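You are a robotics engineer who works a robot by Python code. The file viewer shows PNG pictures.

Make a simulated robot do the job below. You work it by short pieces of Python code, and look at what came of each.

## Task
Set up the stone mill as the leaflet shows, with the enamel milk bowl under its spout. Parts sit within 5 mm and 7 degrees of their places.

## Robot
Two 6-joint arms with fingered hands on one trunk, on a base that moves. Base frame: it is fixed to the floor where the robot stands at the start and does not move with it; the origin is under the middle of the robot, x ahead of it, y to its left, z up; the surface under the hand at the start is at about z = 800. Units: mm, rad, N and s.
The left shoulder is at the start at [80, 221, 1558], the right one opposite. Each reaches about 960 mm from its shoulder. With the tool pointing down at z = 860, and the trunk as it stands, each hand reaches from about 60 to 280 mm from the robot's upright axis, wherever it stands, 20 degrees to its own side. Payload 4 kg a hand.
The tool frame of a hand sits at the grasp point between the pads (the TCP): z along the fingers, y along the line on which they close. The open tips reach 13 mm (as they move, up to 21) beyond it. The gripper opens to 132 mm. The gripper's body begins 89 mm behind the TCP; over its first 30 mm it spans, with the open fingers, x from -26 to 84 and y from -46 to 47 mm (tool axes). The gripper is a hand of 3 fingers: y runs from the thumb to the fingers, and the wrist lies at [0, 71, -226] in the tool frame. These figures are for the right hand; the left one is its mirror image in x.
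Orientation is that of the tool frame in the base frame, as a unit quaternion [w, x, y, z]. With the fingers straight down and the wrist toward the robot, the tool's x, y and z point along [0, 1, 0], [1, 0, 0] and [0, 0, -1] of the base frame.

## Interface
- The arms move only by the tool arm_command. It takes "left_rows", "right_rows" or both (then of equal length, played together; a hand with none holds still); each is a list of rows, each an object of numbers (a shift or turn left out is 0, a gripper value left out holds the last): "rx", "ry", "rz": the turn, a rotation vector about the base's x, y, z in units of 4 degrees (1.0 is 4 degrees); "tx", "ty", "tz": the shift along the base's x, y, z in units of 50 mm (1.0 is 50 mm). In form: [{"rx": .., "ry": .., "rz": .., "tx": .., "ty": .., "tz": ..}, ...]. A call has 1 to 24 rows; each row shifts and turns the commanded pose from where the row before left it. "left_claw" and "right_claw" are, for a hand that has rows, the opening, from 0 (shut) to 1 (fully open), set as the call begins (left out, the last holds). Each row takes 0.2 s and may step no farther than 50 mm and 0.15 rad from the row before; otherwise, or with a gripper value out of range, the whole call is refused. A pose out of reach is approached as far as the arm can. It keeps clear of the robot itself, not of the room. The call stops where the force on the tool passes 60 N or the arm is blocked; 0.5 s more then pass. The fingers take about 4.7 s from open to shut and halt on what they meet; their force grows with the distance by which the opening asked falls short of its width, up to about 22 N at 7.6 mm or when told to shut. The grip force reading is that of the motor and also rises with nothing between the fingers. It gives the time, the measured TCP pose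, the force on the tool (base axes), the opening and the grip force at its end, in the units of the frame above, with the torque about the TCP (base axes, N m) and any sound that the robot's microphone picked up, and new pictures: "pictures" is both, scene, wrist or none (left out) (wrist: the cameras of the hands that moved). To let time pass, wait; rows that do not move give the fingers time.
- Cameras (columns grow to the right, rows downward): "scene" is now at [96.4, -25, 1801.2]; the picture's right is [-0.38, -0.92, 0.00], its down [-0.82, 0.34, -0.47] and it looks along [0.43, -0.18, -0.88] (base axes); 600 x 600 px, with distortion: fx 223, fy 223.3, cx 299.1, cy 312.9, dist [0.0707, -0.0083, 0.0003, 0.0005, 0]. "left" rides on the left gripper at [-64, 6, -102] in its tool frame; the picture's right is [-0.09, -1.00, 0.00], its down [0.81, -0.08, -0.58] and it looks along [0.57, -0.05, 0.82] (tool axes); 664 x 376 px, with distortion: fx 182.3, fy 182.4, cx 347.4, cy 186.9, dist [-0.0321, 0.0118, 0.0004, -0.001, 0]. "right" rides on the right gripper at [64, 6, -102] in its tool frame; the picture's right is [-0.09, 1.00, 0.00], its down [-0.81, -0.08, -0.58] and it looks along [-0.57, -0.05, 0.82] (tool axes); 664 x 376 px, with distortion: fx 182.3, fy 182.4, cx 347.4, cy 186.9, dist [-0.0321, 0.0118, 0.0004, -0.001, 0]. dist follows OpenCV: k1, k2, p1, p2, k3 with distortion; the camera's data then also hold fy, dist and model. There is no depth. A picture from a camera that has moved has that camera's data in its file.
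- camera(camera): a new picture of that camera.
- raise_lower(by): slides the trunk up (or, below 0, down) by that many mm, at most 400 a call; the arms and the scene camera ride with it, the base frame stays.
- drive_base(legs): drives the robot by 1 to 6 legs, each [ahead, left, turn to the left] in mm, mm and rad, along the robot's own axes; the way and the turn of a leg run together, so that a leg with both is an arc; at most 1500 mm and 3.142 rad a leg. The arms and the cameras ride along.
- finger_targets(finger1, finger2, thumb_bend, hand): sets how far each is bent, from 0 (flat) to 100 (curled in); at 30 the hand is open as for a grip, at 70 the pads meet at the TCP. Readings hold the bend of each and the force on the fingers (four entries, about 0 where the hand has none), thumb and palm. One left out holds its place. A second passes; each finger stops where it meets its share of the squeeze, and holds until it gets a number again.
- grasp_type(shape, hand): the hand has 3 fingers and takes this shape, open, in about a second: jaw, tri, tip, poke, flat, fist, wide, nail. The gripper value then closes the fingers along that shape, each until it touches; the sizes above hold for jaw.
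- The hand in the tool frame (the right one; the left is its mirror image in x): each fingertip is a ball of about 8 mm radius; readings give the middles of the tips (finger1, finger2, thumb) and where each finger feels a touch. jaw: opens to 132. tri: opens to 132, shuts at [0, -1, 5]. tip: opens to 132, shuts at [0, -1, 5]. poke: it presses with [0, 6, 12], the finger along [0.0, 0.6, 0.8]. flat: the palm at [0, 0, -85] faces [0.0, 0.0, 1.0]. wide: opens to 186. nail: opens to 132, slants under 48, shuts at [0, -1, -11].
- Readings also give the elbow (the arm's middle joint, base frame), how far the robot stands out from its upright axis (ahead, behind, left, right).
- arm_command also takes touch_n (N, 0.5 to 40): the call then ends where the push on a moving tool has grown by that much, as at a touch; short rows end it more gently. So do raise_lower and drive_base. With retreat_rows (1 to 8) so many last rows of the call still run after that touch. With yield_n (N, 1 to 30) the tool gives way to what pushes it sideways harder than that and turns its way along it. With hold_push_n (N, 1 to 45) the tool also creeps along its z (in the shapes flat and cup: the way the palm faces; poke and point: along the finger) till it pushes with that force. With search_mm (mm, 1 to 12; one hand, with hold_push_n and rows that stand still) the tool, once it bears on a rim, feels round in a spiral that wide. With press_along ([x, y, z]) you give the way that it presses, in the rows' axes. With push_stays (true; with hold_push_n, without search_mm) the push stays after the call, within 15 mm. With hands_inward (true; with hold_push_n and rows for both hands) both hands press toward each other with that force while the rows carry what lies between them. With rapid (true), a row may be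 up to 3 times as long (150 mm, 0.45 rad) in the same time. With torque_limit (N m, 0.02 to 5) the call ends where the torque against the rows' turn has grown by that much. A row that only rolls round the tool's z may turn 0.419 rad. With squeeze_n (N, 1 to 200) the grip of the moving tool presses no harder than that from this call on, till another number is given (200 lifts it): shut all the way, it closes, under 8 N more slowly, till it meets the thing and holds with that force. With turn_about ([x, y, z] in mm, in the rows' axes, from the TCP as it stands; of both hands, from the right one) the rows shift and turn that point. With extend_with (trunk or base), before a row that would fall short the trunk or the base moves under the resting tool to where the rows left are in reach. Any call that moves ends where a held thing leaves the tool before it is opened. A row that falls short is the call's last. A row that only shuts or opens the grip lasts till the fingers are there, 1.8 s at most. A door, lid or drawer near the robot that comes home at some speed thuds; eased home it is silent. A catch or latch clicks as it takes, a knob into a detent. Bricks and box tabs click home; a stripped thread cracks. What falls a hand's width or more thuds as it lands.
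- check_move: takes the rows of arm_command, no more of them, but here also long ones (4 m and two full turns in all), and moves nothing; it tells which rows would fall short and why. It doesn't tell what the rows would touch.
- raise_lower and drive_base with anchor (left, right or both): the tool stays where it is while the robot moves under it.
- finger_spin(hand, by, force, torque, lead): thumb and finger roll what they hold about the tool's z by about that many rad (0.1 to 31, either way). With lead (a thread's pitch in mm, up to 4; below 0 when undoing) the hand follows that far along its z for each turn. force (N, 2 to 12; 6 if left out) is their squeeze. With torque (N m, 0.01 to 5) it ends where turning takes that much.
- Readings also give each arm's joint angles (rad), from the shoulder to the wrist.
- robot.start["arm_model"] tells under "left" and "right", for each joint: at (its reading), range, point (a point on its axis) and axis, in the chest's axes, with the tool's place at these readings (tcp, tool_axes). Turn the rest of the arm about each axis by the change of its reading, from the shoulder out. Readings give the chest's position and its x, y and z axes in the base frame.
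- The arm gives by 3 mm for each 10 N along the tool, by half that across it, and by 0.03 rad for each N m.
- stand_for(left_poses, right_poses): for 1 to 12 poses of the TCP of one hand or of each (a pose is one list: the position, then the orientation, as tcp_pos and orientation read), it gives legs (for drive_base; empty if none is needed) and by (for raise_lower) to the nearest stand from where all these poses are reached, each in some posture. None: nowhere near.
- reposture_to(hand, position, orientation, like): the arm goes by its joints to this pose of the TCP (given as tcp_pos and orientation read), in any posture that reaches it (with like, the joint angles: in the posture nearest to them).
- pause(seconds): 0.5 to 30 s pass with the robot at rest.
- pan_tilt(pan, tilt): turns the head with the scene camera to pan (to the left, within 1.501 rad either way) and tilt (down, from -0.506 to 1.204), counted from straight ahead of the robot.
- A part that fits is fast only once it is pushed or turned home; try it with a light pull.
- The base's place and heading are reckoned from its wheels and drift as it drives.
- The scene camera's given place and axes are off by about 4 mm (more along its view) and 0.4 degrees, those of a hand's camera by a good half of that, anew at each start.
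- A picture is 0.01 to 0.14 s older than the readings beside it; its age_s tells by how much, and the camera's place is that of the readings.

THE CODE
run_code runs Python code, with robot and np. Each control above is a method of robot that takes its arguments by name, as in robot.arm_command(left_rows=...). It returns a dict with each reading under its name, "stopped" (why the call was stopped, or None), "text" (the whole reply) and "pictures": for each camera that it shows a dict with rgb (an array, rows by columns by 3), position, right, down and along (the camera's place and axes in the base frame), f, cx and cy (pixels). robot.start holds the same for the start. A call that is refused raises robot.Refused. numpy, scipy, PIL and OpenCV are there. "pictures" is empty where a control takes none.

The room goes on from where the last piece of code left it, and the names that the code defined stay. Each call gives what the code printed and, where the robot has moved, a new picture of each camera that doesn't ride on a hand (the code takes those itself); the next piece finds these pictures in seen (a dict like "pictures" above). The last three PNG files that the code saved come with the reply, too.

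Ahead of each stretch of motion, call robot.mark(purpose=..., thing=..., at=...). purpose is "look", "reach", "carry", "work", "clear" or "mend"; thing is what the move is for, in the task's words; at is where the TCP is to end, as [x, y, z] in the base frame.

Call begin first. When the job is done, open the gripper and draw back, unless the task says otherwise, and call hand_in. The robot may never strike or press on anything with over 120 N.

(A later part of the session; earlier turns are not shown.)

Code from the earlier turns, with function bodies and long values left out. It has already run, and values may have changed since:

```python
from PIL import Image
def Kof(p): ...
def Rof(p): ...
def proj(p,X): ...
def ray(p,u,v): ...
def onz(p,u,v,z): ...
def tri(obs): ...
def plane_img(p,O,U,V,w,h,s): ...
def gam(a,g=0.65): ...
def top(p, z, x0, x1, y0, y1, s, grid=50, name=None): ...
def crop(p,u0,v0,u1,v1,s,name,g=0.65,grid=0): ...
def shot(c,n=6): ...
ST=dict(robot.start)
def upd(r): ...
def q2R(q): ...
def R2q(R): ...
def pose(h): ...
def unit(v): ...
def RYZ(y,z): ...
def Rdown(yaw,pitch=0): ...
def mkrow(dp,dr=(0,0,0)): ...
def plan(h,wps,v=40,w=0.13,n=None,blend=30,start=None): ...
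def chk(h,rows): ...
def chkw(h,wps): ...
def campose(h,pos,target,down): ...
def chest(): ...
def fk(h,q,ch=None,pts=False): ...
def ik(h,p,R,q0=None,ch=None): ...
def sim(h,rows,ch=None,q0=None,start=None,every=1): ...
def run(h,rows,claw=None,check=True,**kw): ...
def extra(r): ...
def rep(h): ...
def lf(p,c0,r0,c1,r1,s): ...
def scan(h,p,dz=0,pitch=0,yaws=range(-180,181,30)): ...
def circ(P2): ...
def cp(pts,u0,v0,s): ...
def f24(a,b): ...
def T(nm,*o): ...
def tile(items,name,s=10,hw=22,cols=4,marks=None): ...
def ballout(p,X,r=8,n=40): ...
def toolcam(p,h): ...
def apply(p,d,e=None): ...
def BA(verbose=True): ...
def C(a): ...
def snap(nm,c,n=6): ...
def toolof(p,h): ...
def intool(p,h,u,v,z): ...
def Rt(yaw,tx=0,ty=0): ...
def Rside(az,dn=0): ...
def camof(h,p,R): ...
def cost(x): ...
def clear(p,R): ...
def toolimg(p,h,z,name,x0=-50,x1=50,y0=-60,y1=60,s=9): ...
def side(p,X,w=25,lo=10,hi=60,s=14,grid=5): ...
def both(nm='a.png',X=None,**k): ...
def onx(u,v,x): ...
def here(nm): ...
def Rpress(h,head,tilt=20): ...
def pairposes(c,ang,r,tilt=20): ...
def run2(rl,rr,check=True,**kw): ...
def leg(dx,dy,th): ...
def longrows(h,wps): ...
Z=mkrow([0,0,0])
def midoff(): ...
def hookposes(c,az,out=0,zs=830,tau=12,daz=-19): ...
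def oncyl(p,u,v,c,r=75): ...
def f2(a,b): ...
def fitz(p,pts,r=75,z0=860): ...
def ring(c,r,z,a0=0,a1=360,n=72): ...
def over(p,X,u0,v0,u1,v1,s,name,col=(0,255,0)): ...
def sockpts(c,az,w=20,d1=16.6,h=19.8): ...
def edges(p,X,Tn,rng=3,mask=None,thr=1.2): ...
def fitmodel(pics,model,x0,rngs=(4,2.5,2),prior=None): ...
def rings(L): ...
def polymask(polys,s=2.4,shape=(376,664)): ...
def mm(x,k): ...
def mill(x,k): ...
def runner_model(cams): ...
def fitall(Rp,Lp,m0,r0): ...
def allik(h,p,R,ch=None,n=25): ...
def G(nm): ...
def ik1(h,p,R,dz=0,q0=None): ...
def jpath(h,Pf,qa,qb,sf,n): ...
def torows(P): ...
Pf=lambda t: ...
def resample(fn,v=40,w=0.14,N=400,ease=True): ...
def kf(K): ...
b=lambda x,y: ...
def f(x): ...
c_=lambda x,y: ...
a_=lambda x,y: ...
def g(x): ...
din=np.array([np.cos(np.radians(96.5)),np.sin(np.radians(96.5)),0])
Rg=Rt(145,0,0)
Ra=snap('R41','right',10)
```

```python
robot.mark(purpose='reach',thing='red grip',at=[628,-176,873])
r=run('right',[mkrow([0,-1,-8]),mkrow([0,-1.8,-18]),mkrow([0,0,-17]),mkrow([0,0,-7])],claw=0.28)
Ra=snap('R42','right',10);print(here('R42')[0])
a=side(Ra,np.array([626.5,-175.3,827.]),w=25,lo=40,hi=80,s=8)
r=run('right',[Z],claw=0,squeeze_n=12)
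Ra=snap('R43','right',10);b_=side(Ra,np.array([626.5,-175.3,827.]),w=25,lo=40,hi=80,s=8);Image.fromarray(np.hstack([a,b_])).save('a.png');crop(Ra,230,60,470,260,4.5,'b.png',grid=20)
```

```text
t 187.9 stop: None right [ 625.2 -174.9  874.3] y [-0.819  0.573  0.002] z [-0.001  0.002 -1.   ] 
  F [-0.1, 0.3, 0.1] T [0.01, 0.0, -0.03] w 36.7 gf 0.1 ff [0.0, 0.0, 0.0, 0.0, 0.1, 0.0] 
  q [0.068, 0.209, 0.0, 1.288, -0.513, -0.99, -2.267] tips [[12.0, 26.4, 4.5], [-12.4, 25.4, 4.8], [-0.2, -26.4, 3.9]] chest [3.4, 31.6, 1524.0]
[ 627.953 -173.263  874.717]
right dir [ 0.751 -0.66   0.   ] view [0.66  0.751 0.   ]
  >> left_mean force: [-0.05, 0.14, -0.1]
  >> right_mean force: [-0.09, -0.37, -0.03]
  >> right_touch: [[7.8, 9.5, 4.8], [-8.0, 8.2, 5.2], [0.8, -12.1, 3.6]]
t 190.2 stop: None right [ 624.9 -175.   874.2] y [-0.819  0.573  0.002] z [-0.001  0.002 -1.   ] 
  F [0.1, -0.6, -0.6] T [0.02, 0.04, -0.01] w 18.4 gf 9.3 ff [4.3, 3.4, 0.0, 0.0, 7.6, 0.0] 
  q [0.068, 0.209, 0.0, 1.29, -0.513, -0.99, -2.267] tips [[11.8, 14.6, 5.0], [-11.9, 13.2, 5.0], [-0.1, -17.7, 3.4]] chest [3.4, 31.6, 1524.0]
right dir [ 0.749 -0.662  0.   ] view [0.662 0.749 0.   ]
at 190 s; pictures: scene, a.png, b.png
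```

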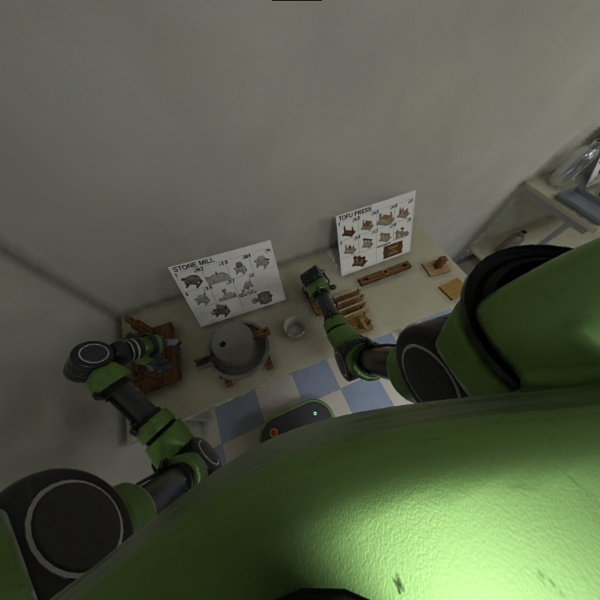

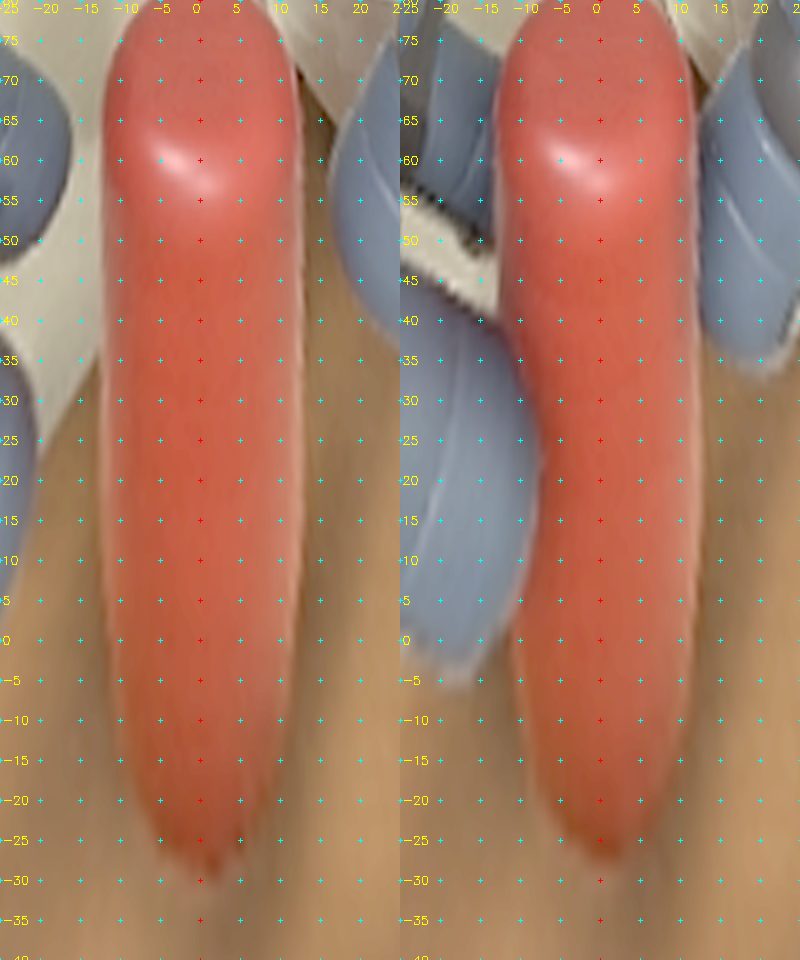

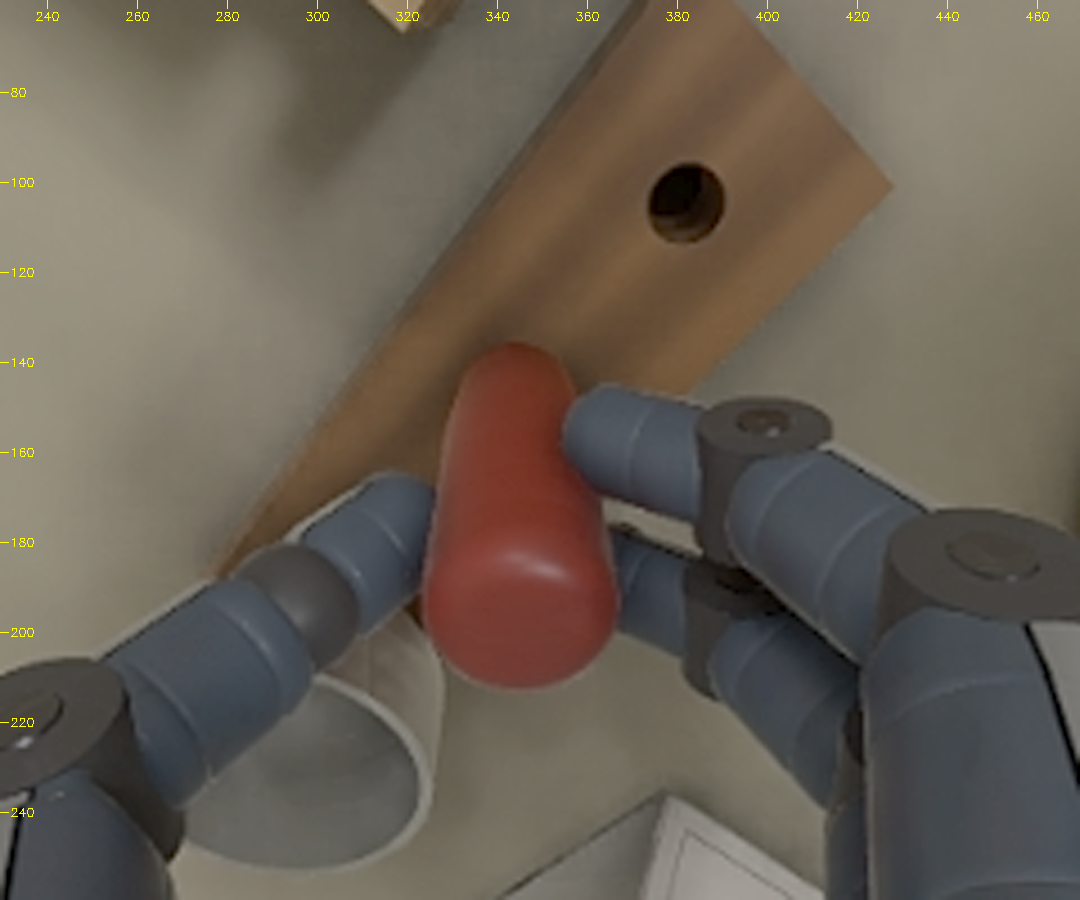

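```python
robot.mark(purpose='carry',thing='red grip',at=[459,82,1058])
print(ik1('right',[459,82,1058],Rt(165)))
r=run('right',[mkrow([0,0,x]) for x in (3,5,5,5,5,5)],touch_n=5)
Ra=snap('R44','right',10);crop(Ra,230,60,470,260,4.5,'a.png',grid=20)
if not r['stopped'] and ST['right_gripper_force']>4:
    p,R=pose('right');p=(p+here('R44')[0])/2
    r=run('right',plan('right',[(p+[-5,8,50],None),([500,20,1062],Rt(161)),([458.8,82,1058],Rt(165))],v=36,start=(p,R)))
    Ra=snap('R45','right',10);La=snap('L24','left',10);print(here('R45')[0])
    crop(Ra,280,90,420,220,8,'b.png',grid=10)
    X=np.array([457.5,82.3,976.5]);Image.fromarray(np.hstack([side(Ra,X,w=25,lo=30,hi=110,s=7),side(La,X,w=25,lo=30,hi=110,s=7)])).save('c.png')
```

```text
(array([-0.63,  0.09,  0.  ,  1.98, -0.59, -1.65, -2.28]), 0.0)
  >> right_touch: [[7.8, 10.2, 5.3], [-7.9, 9.4, 4.8], [0.5, -12.0, 3.8]]
t 191.9 stop: None right [ 627.2 -173.   901.8] y [-0.819  0.573  0.002] z [-0.001  0.002 -1.   ] 
  F [-0.4, -0.3, -0.8] T [0.02, 0.0, -0.02] w 18.1 gf 8.0 ff [3.9, 3.6, 0.1, 0.0, 7.5, 0.1] 
  q [0.068, 0.199, 0.0, 1.382, -0.489, -1.065, -2.314] tips [[11.8, 14.6, 5.0], [-11.9, 13.2, 5.0], [-0.1, -17.7, 3.4]] chest [3.3, 31.6, 1524.0]
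  >> right_touch: [[7.9, 10.5, 4.7], [-8.0, 7.2, 4.4], [-0.2, -12.5, 3.3]]
t 195.3 stop: None right [ 460.1   79.6 1058. ] y [-0.965  0.262 -0.002] z [ 0.001 -0.002 -1.   ] 
  F [-0.3, -0.7, -0.2] T [-0.04, 0.0, 0.0] w 17.4 gf 8.6 ff [4.5, 3.4, 0.0, 0.0, 7.6, 0.0] 
  q [-0.625, 0.084, 0.0, 1.99, -0.595, -1.656, -2.276] tips [[11.7, 13.8, 4.8], [-12.1, 13.2, 5.2], [0.0, -19.4, 3.6]] chest [3.9, 31.5, 1523.6]
[ 459.659   79.941 1058.114]
right dir [ 0.943 -0.333  0.   ] view [0.333 0.943 0.   ]
right dir [-1.    -0.013  0.   ] view [ 0.013 -1.     0.   ]
at 195 s; pictures: scene, a.png, b.png, c.png
```

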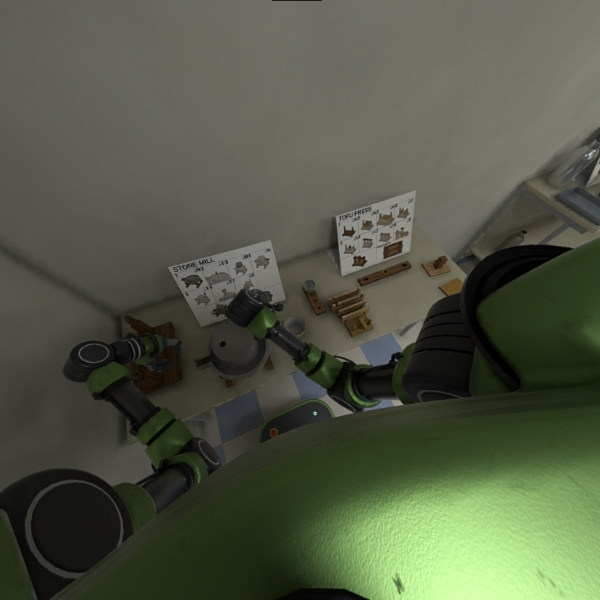

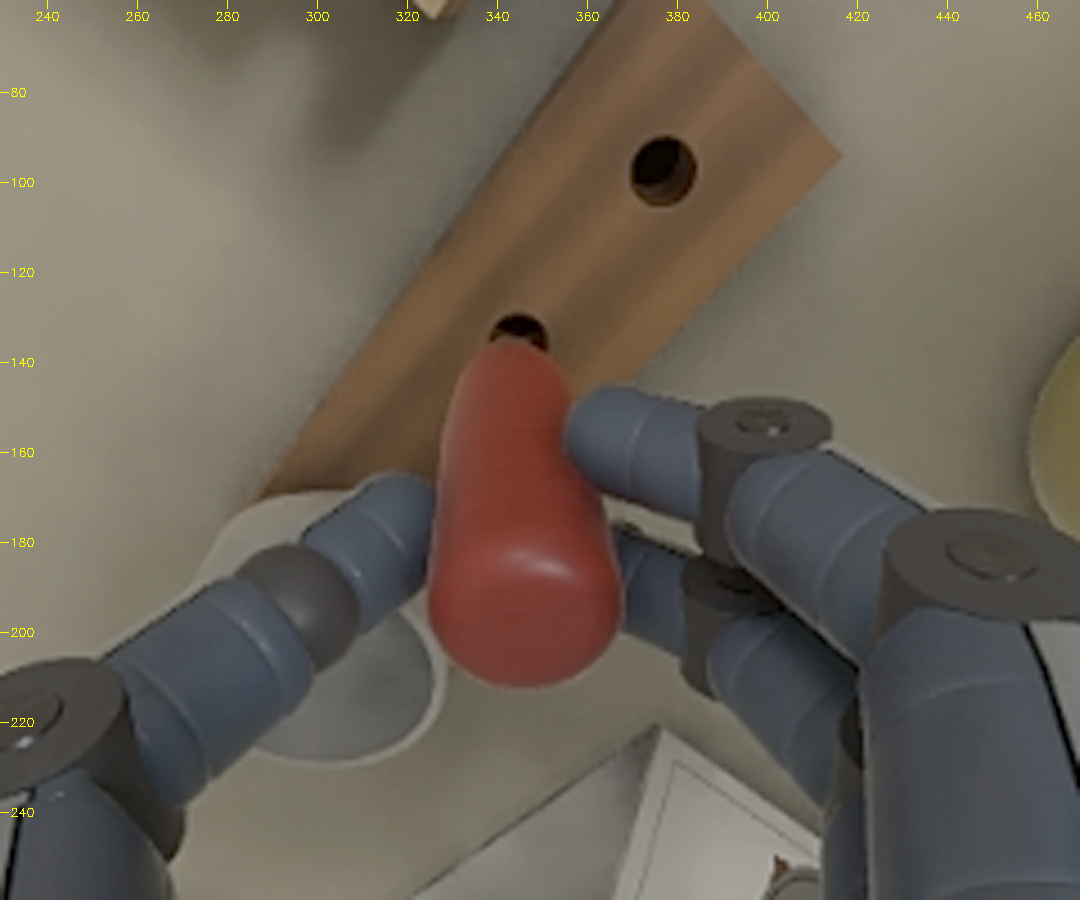

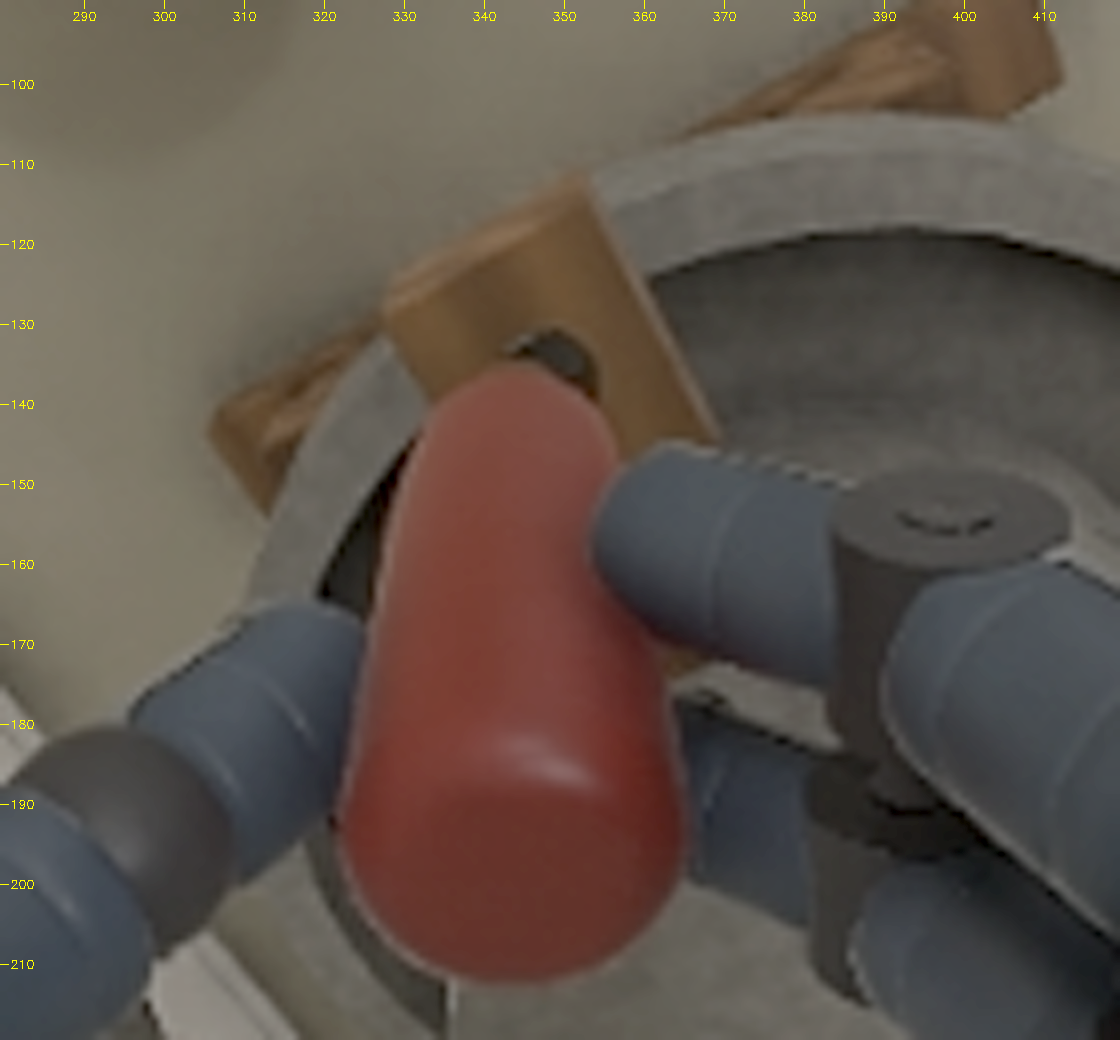

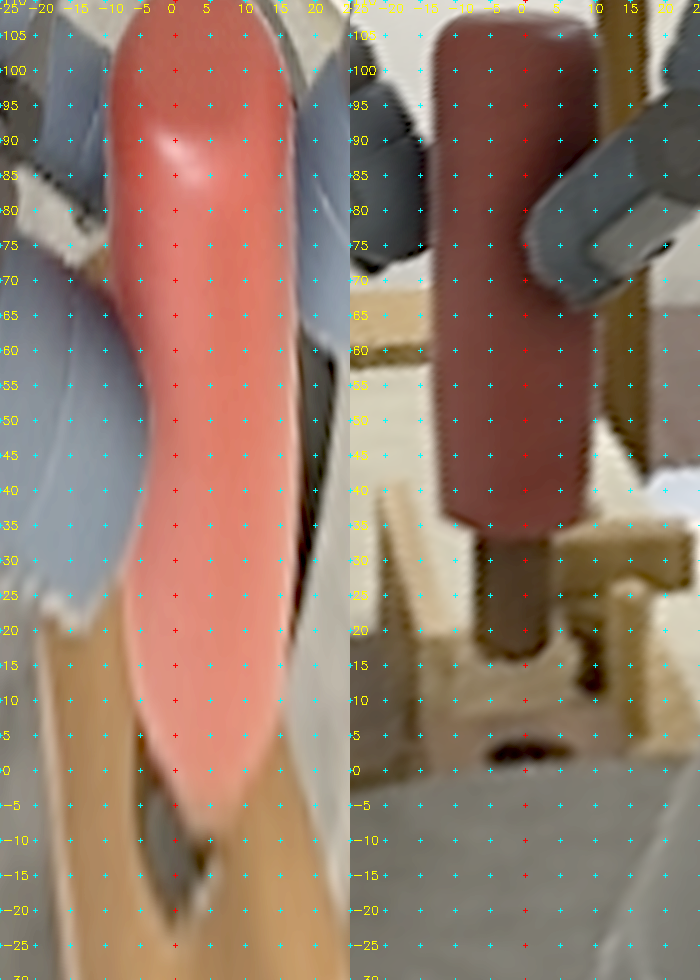

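```python
a=top(G('R44'),827,605,650,-198,-153,16,5);b_=top(Ra,976.5,435,480,60,105,16,5);Image.fromarray(np.hstack([a,b_])).save('a.png');print(here('R44')[0],here('R45')[0])
```

```text
[ 627.707 -173.979  901.818] [ 459.659   79.941 1058.114]
at 195 s; pictures: a.png
```

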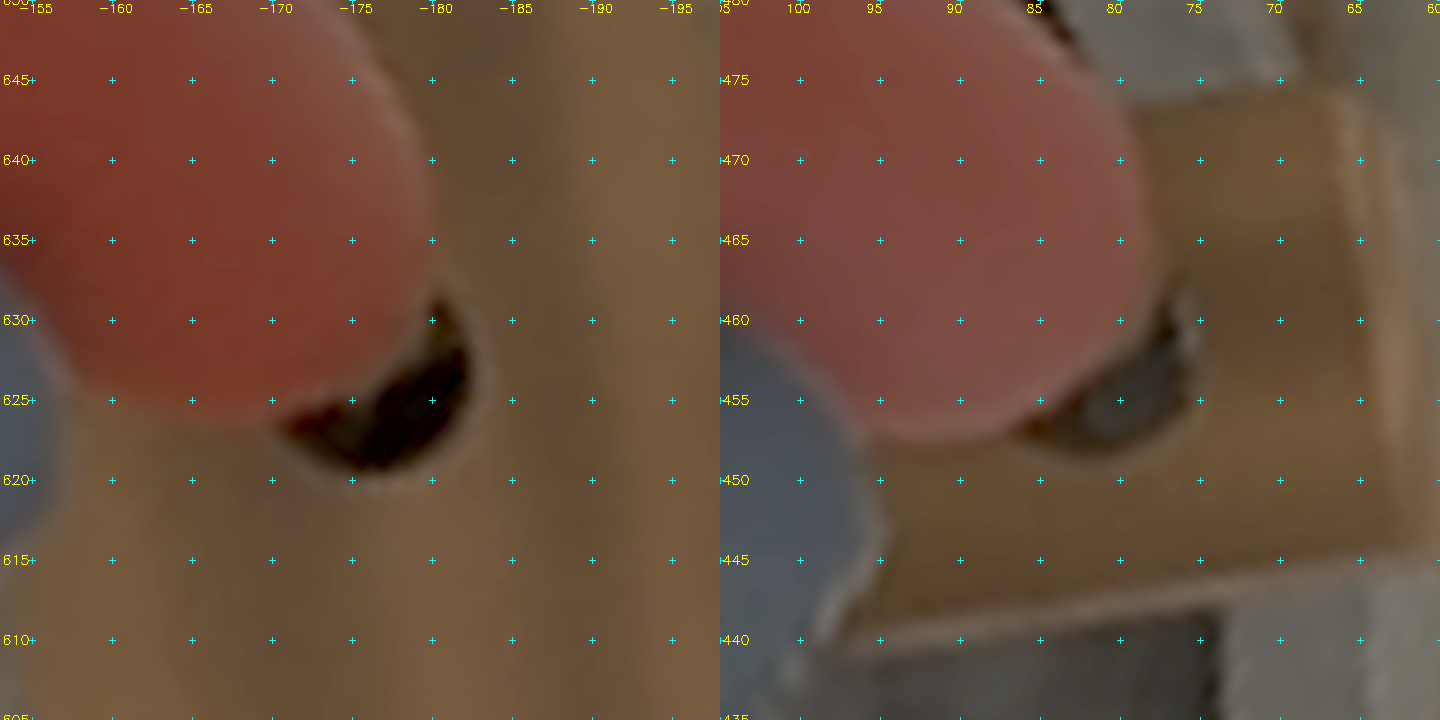

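```python
robot.mark(purpose='carry',thing='red grip',at=[457,84,1023])
r=run('right',[mkrow([-1.3,2.0,-6]),mkrow([-1.2,2.0,-6]),mkrow([0,0,-2])])
Ra=snap('R46','right',10);La=snap('L25','left',10);print(here('R46')[0])
Image.fromarray(np.hstack([side(Ra,X,w=25,lo=30,hi=60,s=11),side(La,X,w=25,lo=30,hi=60,s=11)])).save('c.png');top(Ra,976.5,435,480,60,105,16,5,'a.png');
```

```text
>> right_touch: [[8.3, 10.0, 4.6], [-8.0, 8.1, 5.8], [-0.1, -12.8, 4.4]]
t 196.3 stop: None right [ 457.3   84.1 1044.6] y [-0.965  0.262 -0.003] z [ 0.002 -0.003 -1.   ] 
  F [-0.2, 0.0, -0.1] T [-0.01, -0.01, -0.02] w 17.4 gf 8.7 ff [4.5, 3.5, 0.0, 0.0, 7.6, 0.0] 
  q [-0.641, 0.073, 0.0, 1.96, -0.6, -1.632, -2.244] tips [[11.7, 13.8, 4.8], [-12.1, 13.2, 5.2], [0.0, -19.4, 3.6]] chest [3.9, 31.4, 1523.6]
[ 457.869   85.287 1044.481]
right dir [ 0.923 -0.384  0.   ] view [0.384 0.923 0.   ]
right dir [-1.    -0.013  0.   ] view [ 0.013 -1.     0.   ]
at 196 s; pictures: scene, c.png, a.png
```

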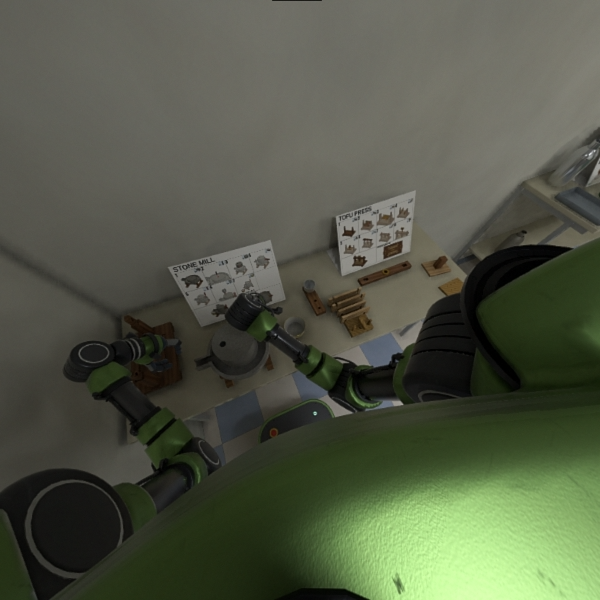

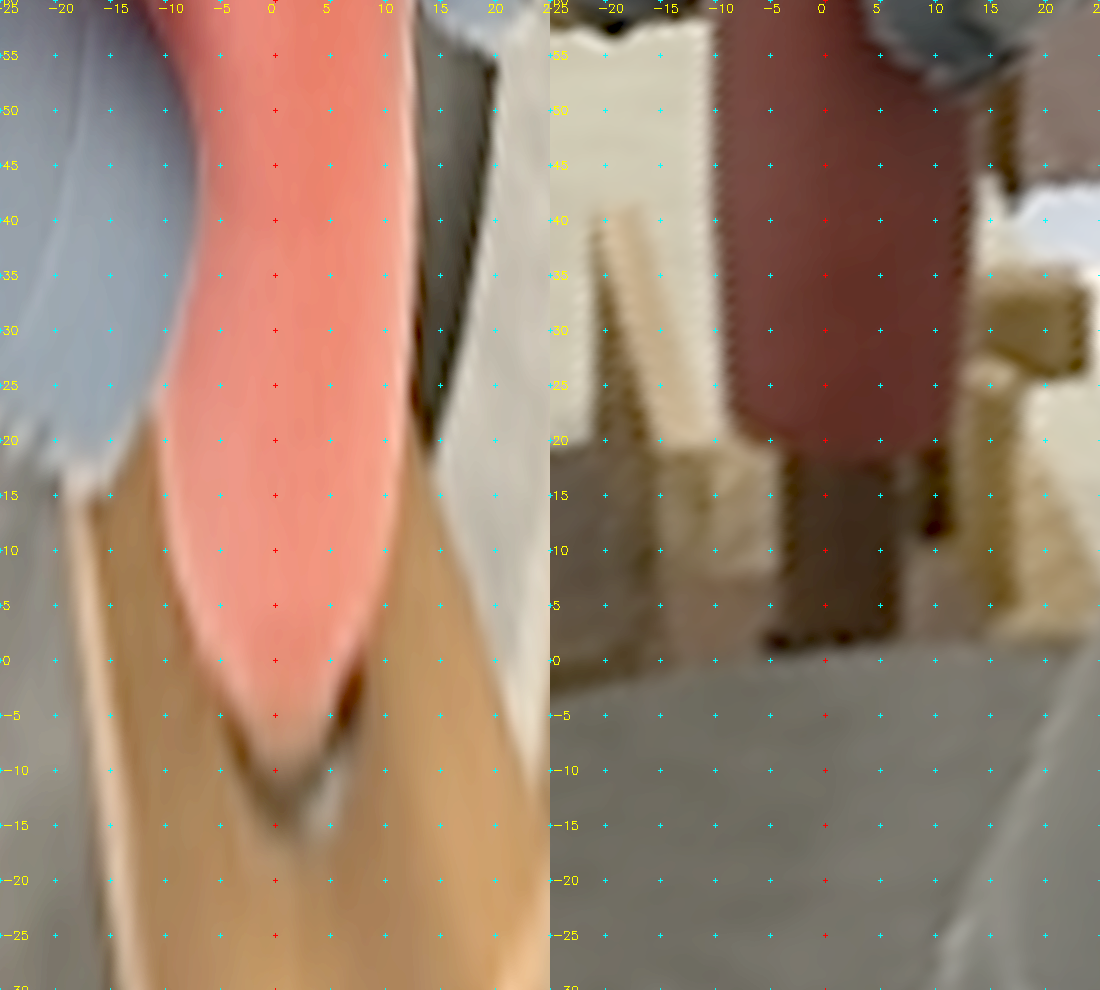

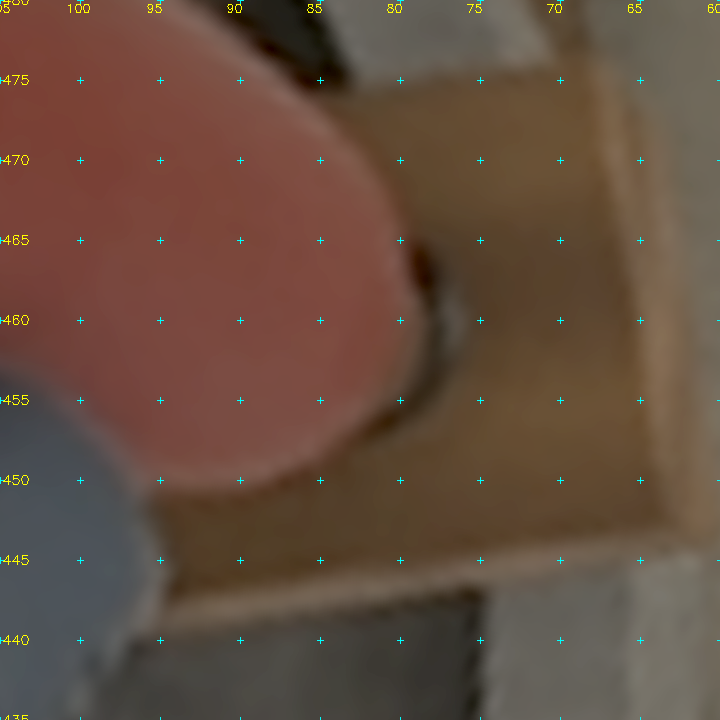

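```python
r=run('right',[mkrow([.8,-.6,-.8]),mkrow([0,0,-1.2])]+[mkrow([0,0,-2])]*2+[mkrow([0,0,-3])]*4+[mkrow([0,0,-1.5])]*5,touch_n=3.5)
Ra=snap('R47','right',10);La=snap('L26','left',10);print(here('R47')[0])
Image.fromarray(np.hstack([side(Ra,X,w=25,lo=30,hi=80,s=9),side(La,X,w=25,lo=30,hi=80,s=9)])).save('c.png')
top(G('R42'),876,650,740,-205,-115,10,10,'a.png');top(G('R44'),876,650,740,-205,-115,10,10,'b.png');
```

```text
>> right_touch: [[8.0, 10.6, 4.0], [-8.1, 9.1, 5.1], [-0.6, -12.4, 3.7]]
  >> stopped in row 13 (right hand): the force on the tool changed by as much as was asked; the commanded pose now lies on the row's line, as far along as the tool got
t 199.4 stop: stopped in row 13 (right hand): the force on the tool changed by as much as was asked; the commanded pose now lies on the row's line, as far along as the tool got right [ 457.2   83.3 1024.2] y [-0.965  0.262 -0.003] z [ 0.002 -0.003 -1.   ] 
  F [-0.5, -0.4, 0.2] T [-0.02, -0.02, 0.02] w 18.3 gf 11.2 ff [6.4, 4.3, 0.0, 0.1, 10.4, 0.0] 
  q [-0.639, 0.054, 0.0, 1.92, -0.599, -1.581, -2.211] tips [[12.3, 13.7, 3.6], [-12.1, 13.2, 5.2], [0.0, -19.4, 3.6]] chest [4.1, 31.4, 1523.5]
[ 457.738   83.797 1023.301]
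right dir [ 0.927 -0.375  0.   ] view [0.375 0.927 0.   ]
right dir [-1.    -0.012  0.   ] view [ 0.012 -1.     0.   ]
at 199 s; pictures: scene, c.png, a.png, b.png
```

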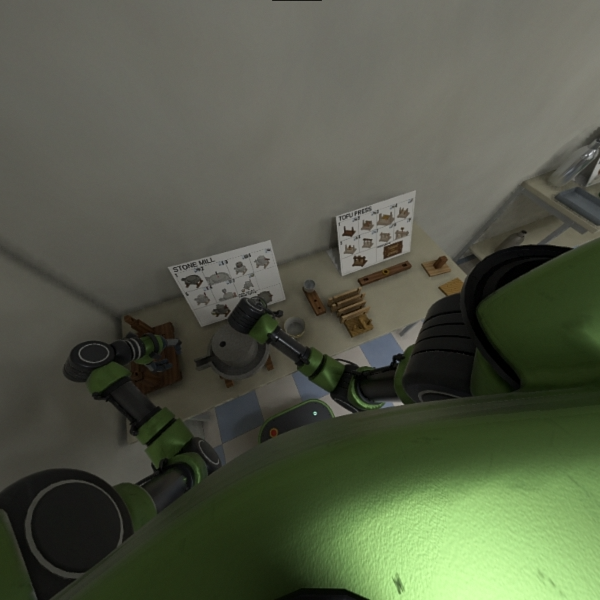

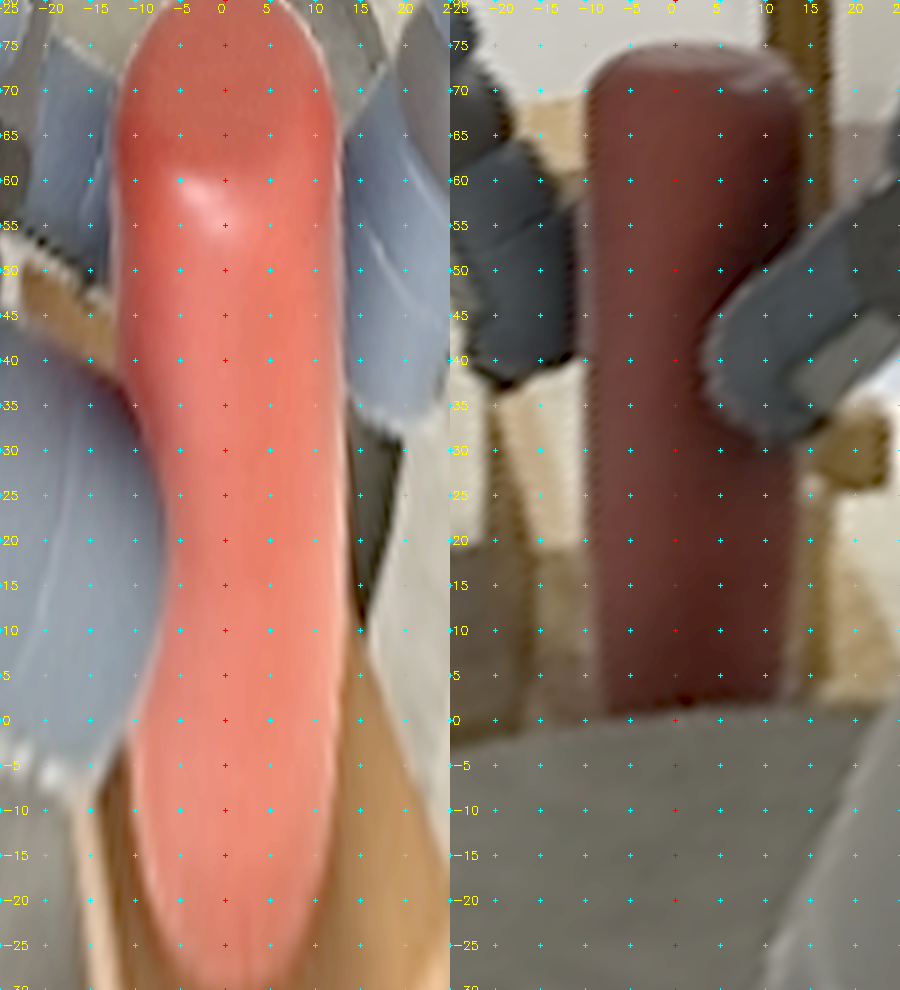

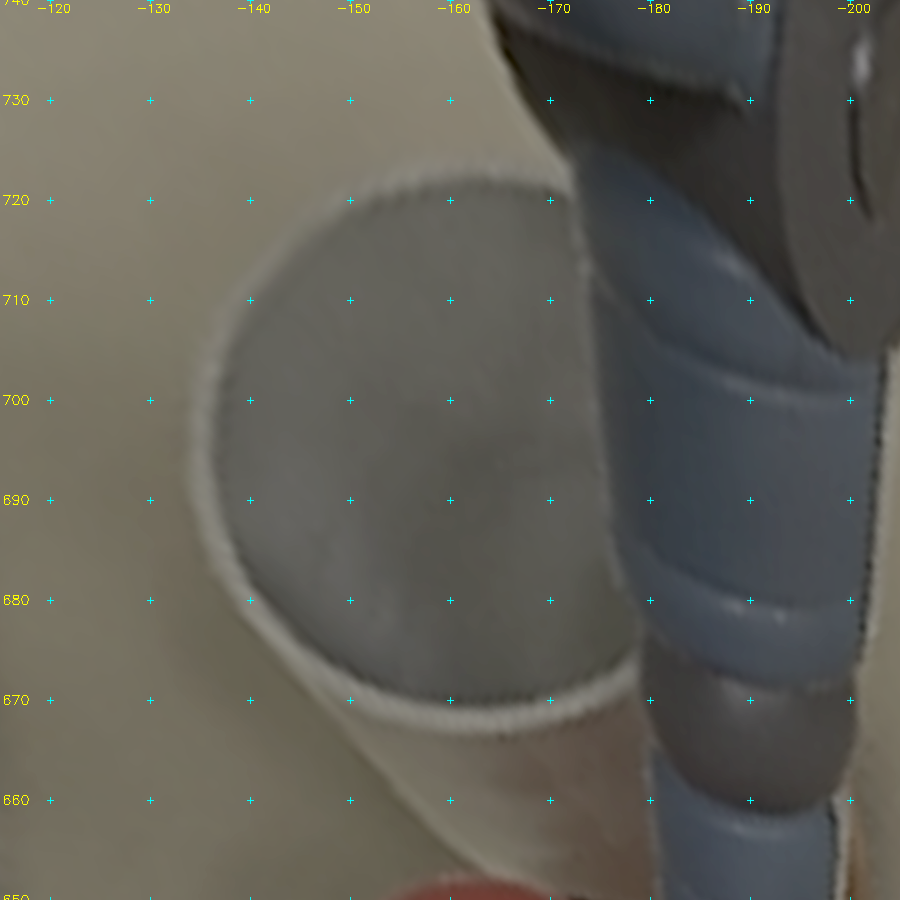

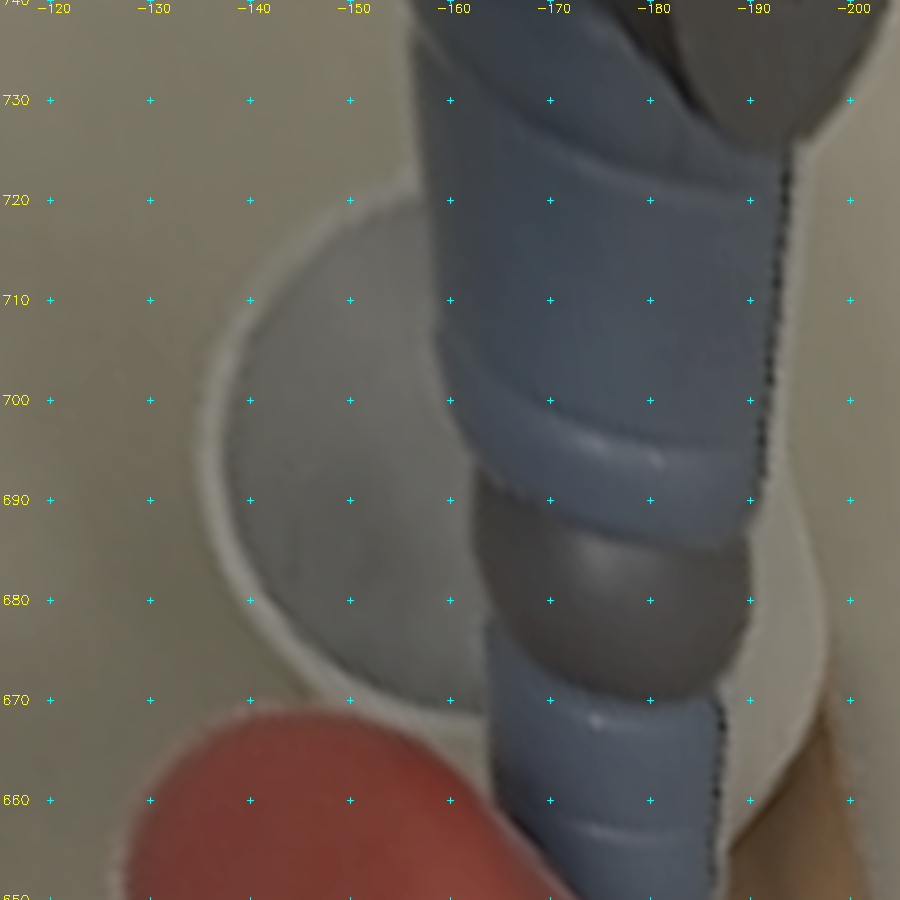

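```python
print(ik1('right',[435,238,1070],Rt(178)),ik1('right',[695,-163,867],Rt(150)))
robot.mark(purpose='clear',thing='red grip',at=[457,83,1070])
r=run('right',[Z,Z,Z,mkrow([0,0,8]),mkrow([0,0,18]),mkrow([0,0,20])],claw=0.55)
robot.mark(purpose='reach',thing='hopper',at=[696,-163,868])
Rg=Rt(150)
r=run('right',plan('right',[([500,35,1068],Rt(162)),([690,-157,945],Rg),([696,-163.3,900],Rg)],v=42))
Ra=snap('R48','right',10);crop(Ra,0,0,664,376,1.8,'b.png');print(here('R48')[0])
top(Ra,876,650,740,-205,-115,10,10,'a.png');
La=snap('L27','left',10);Image.fromarray(side(La,X,w=25,lo=30,hi=80,s=8)).save('c.png')
```

```text
(array([-0.87,  0.34,  0.  ,  1.68, -0.6 , -1.62, -2.23]), 0.0) (array([ 0.07,  0.44,  0.  ,  0.92, -0.52, -0.83, -2.27]), 0.0)
t 202.2 stop: None right [ 455.8   84.2 1068.3] y [-0.965  0.262 -0.002] z [ 0.001 -0.002 -1.   ] 
  F [-0.3, -0.4, 0.3] T [-0.02, -0.02, 0.04] w 72.0 gf 0.1 ff [0.0, 0.0, 0.0, 0.0, 0.0, 0.0] 
  q [-0.641, 0.098, 0.0, 2.007, -0.604, -1.689, -2.283] tips [[12.3, 43.8, 5.6], [-11.9, 43.3, 5.5], [0.1, -45.5, 4.0]] chest [4.0, 31.5, 1523.5]
t 205.0 stop: None right [ 695.2 -164.8  901.6] y [-0.867  0.498  0.002] z [-0.003 -0.002 -1.   ] 
  F [-0.1, -0.1, -0.3] T [-0.01, 0.0, -0.01] w 72.1 gf 0.0 ff [0.0, 0.0, 0.0, 0.0, 0.0, 0.1] 
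  q [0.068, 0.403, 0.0, 1.089, -0.471, -0.946, -2.365] tips [[12.3, 43.8, 5.6], [-11.9, 43.3, 5.5], [0.1, -45.5, 4.0]] chest [4.2, 31.3, 1522.5]
[ 695.79  -163.396  900.733]
right dir [-1.    -0.014  0.   ] view [ 0.014 -1.     0.   ]
at 205 s; pictures: scene, b.png, a.png, c.png
```

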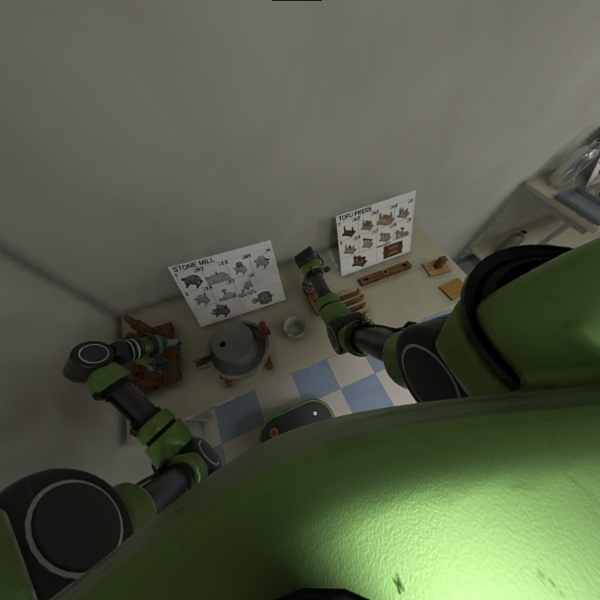

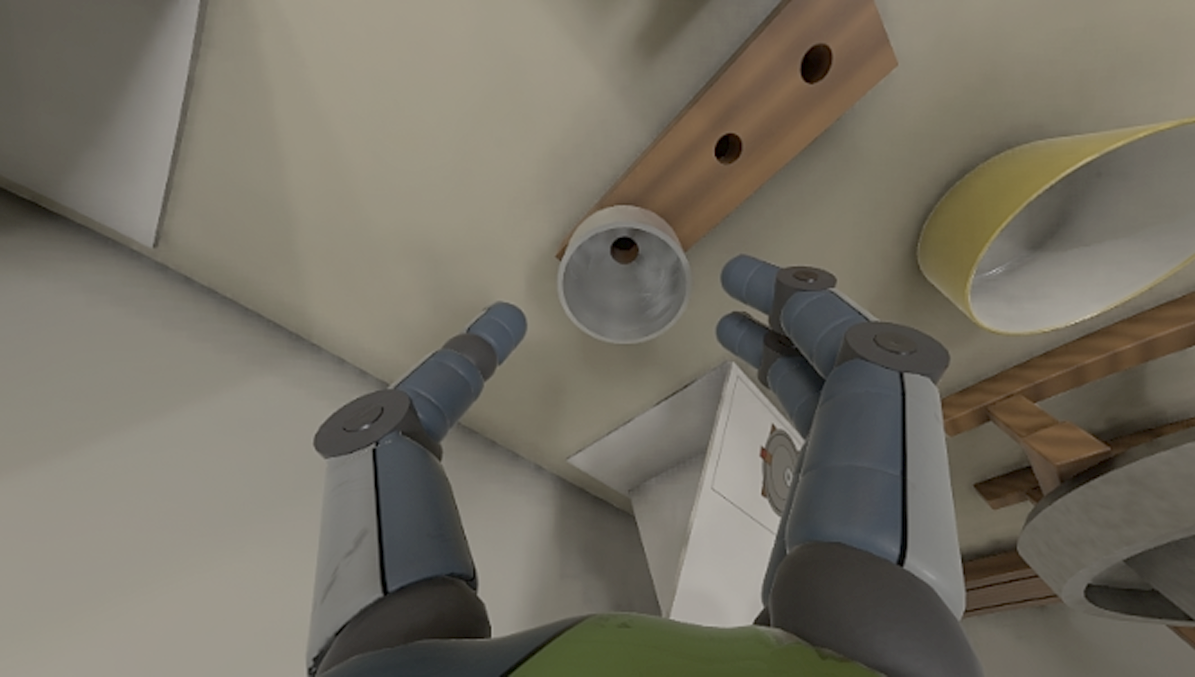

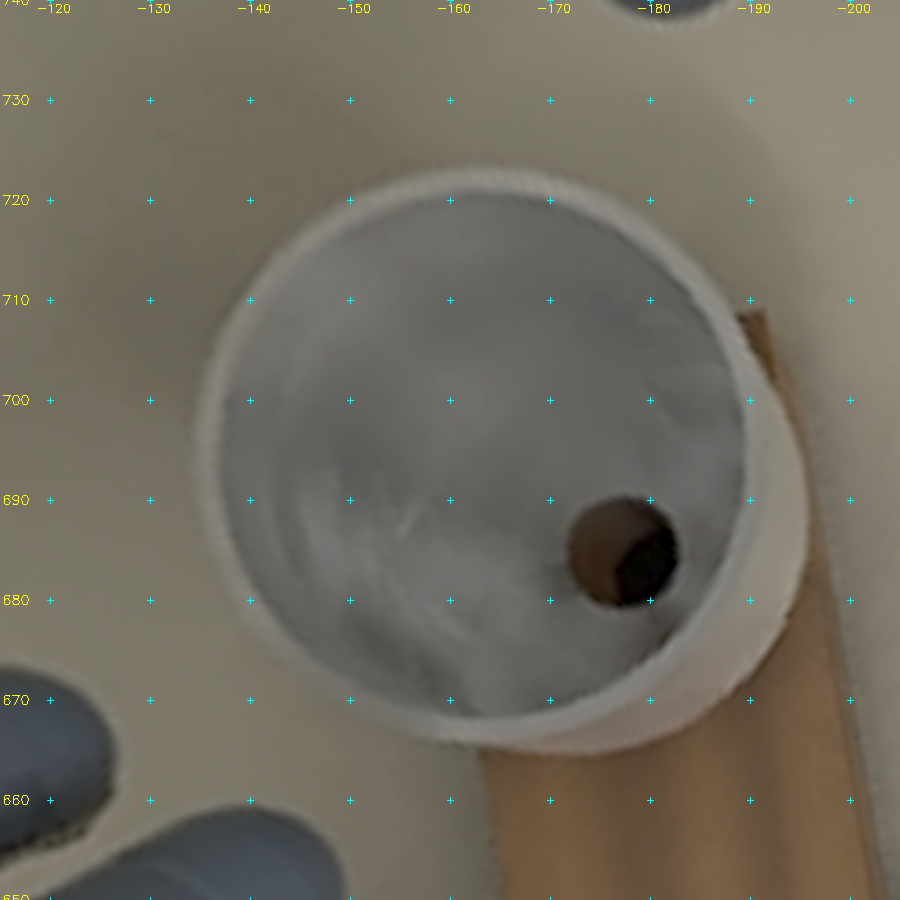

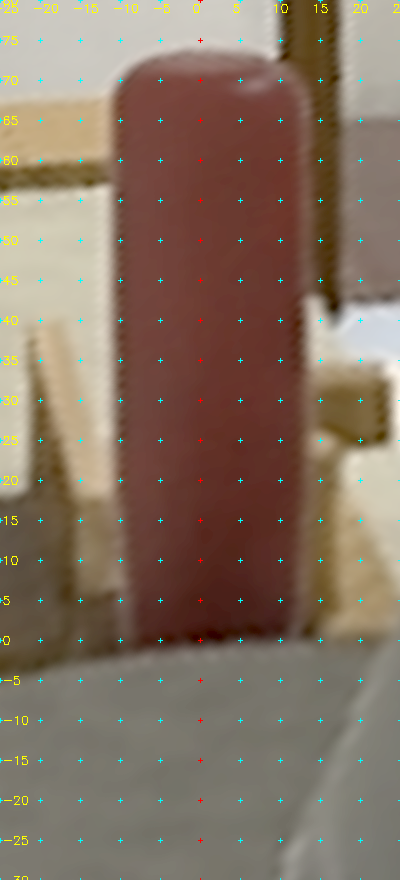

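```python
r=run('right',[mkrow([-.3,0,-9]),mkrow([-.3,0,-16]),mkrow([0,0,-7])])
r=run('right',[Z],claw=0,squeeze_n=10)
Ra=snap('R49','right',10);print(here('R49')[0]);a=top(Ra,876,650,740,-205,-115,7,10)
if ST['right_gripper_force']>4:
    robot.mark(purpose='carry',thing='hopper',at=[435,238,1070])
    r=run('right',[mkrow([0,0,x]) for x in (3,5,5,5,5,5)],touch_n=5)
    Ra=snap('R50','right',10);print(here('R50')[0]);crop(Ra,230,60,470,260,4.5,'b.png',grid=20)
    Image.fromarray(np.hstack([a,top(Ra,904,650,740,-205,-115,7,10)])).save('a.png')
    La=snap('L28','left',10);Image.fromarray(np.hstack([side(G('L27'),np.array([695,-163,827.]),w=40,lo=30,hi=90,s=7,grid=10),side(La,np.array([695,-163,827.]),w=40,lo=30,hi=90,s=7,grid=10)])).save('c.png')
```

```text
t 206.0 stop: None right [ 698.1 -162.7  869.5] y [-0.867  0.498  0.002] z [-0.003 -0.002 -1.   ] 
  F [0.3, -0.7, 0.2] T [0.03, -0.01, 0.02] w 72.1 gf 0.0 ff [0.0, 0.0, 0.0, 0.1, 0.1, 0.1] 
  q [0.066, 0.438, 0.0, 0.939, -0.515, -0.846, -2.292] tips [[12.3, 43.8, 5.6], [-11.9, 43.3, 5.5], [0.1, -45.5, 4.0]] chest [5.0, 31.0, 1523.8]
  >> left_mean force: [-0.06, 0.1, -0.09]
  >> right_mean force: [-0.2, -0.04, 0.08]
  >> right_touch: [[9.1, 29.2, 5.3], [-7.7, 28.8, 5.6], [-0.9, -27.3, 4.7]]
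t 207.8 stop: None right [ 697.7 -162.7  869.4] y [-0.867  0.498  0.001] z [-0.002 -0.001 -1.   ] 
  F [-0.2, 0.0, 0.0] T [0.02, 0.02, 0.0] w 50.9 gf 10.6 ff [4.6, 4.9, 0.1, 0.0, 9.4, 0.0] 
  q [0.066, 0.438, 0.0, 0.941, -0.517, -0.846, -2.292] tips [[12.8, 34.2, 5.3], [-12.1, 33.8, 5.3], [-0.1, -32.7, 2.8]] chest [4.7, 31.1, 1523.7]
[ 697.357 -162.467  870.046]
  >> right_touch: [[9.0, 29.4, 5.1], [-8.2, 29.4, 5.5], [-0.7, -27.2, 4.4]]
t 209.6 stop: None right [ 696.1 -162.5  896.3] y [-0.868  0.496  0.002] z [-0.003 -0.002 -1.   ] 
  F [0.1, 0.6, -0.7] T [-0.04, 0.0, -0.03] w 50.9 gf 10.1 ff [5.4, 5.2, 0.0, 0.0, 10.4, 0.1] 
  q [0.068, 0.408, 0.0, 1.065, -0.478, -0.93, -2.353] tips [[12.8, 34.2, 5.3], [-12.1, 33.0, 4.7], [-0.1, -32.7, 2.8]] chest [4.7, 31.0, 1523.7]
[ 696.773 -163.006  896.102]
right dir [-0.928 -0.372  0.   ] view [ 0.372 -0.928  0.   ]
right dir [-0.928 -0.372  0.   ] view [ 0.372 -0.928  0.   ]
at 210 s; pictures: scene, b.png, a.png, c.png
```

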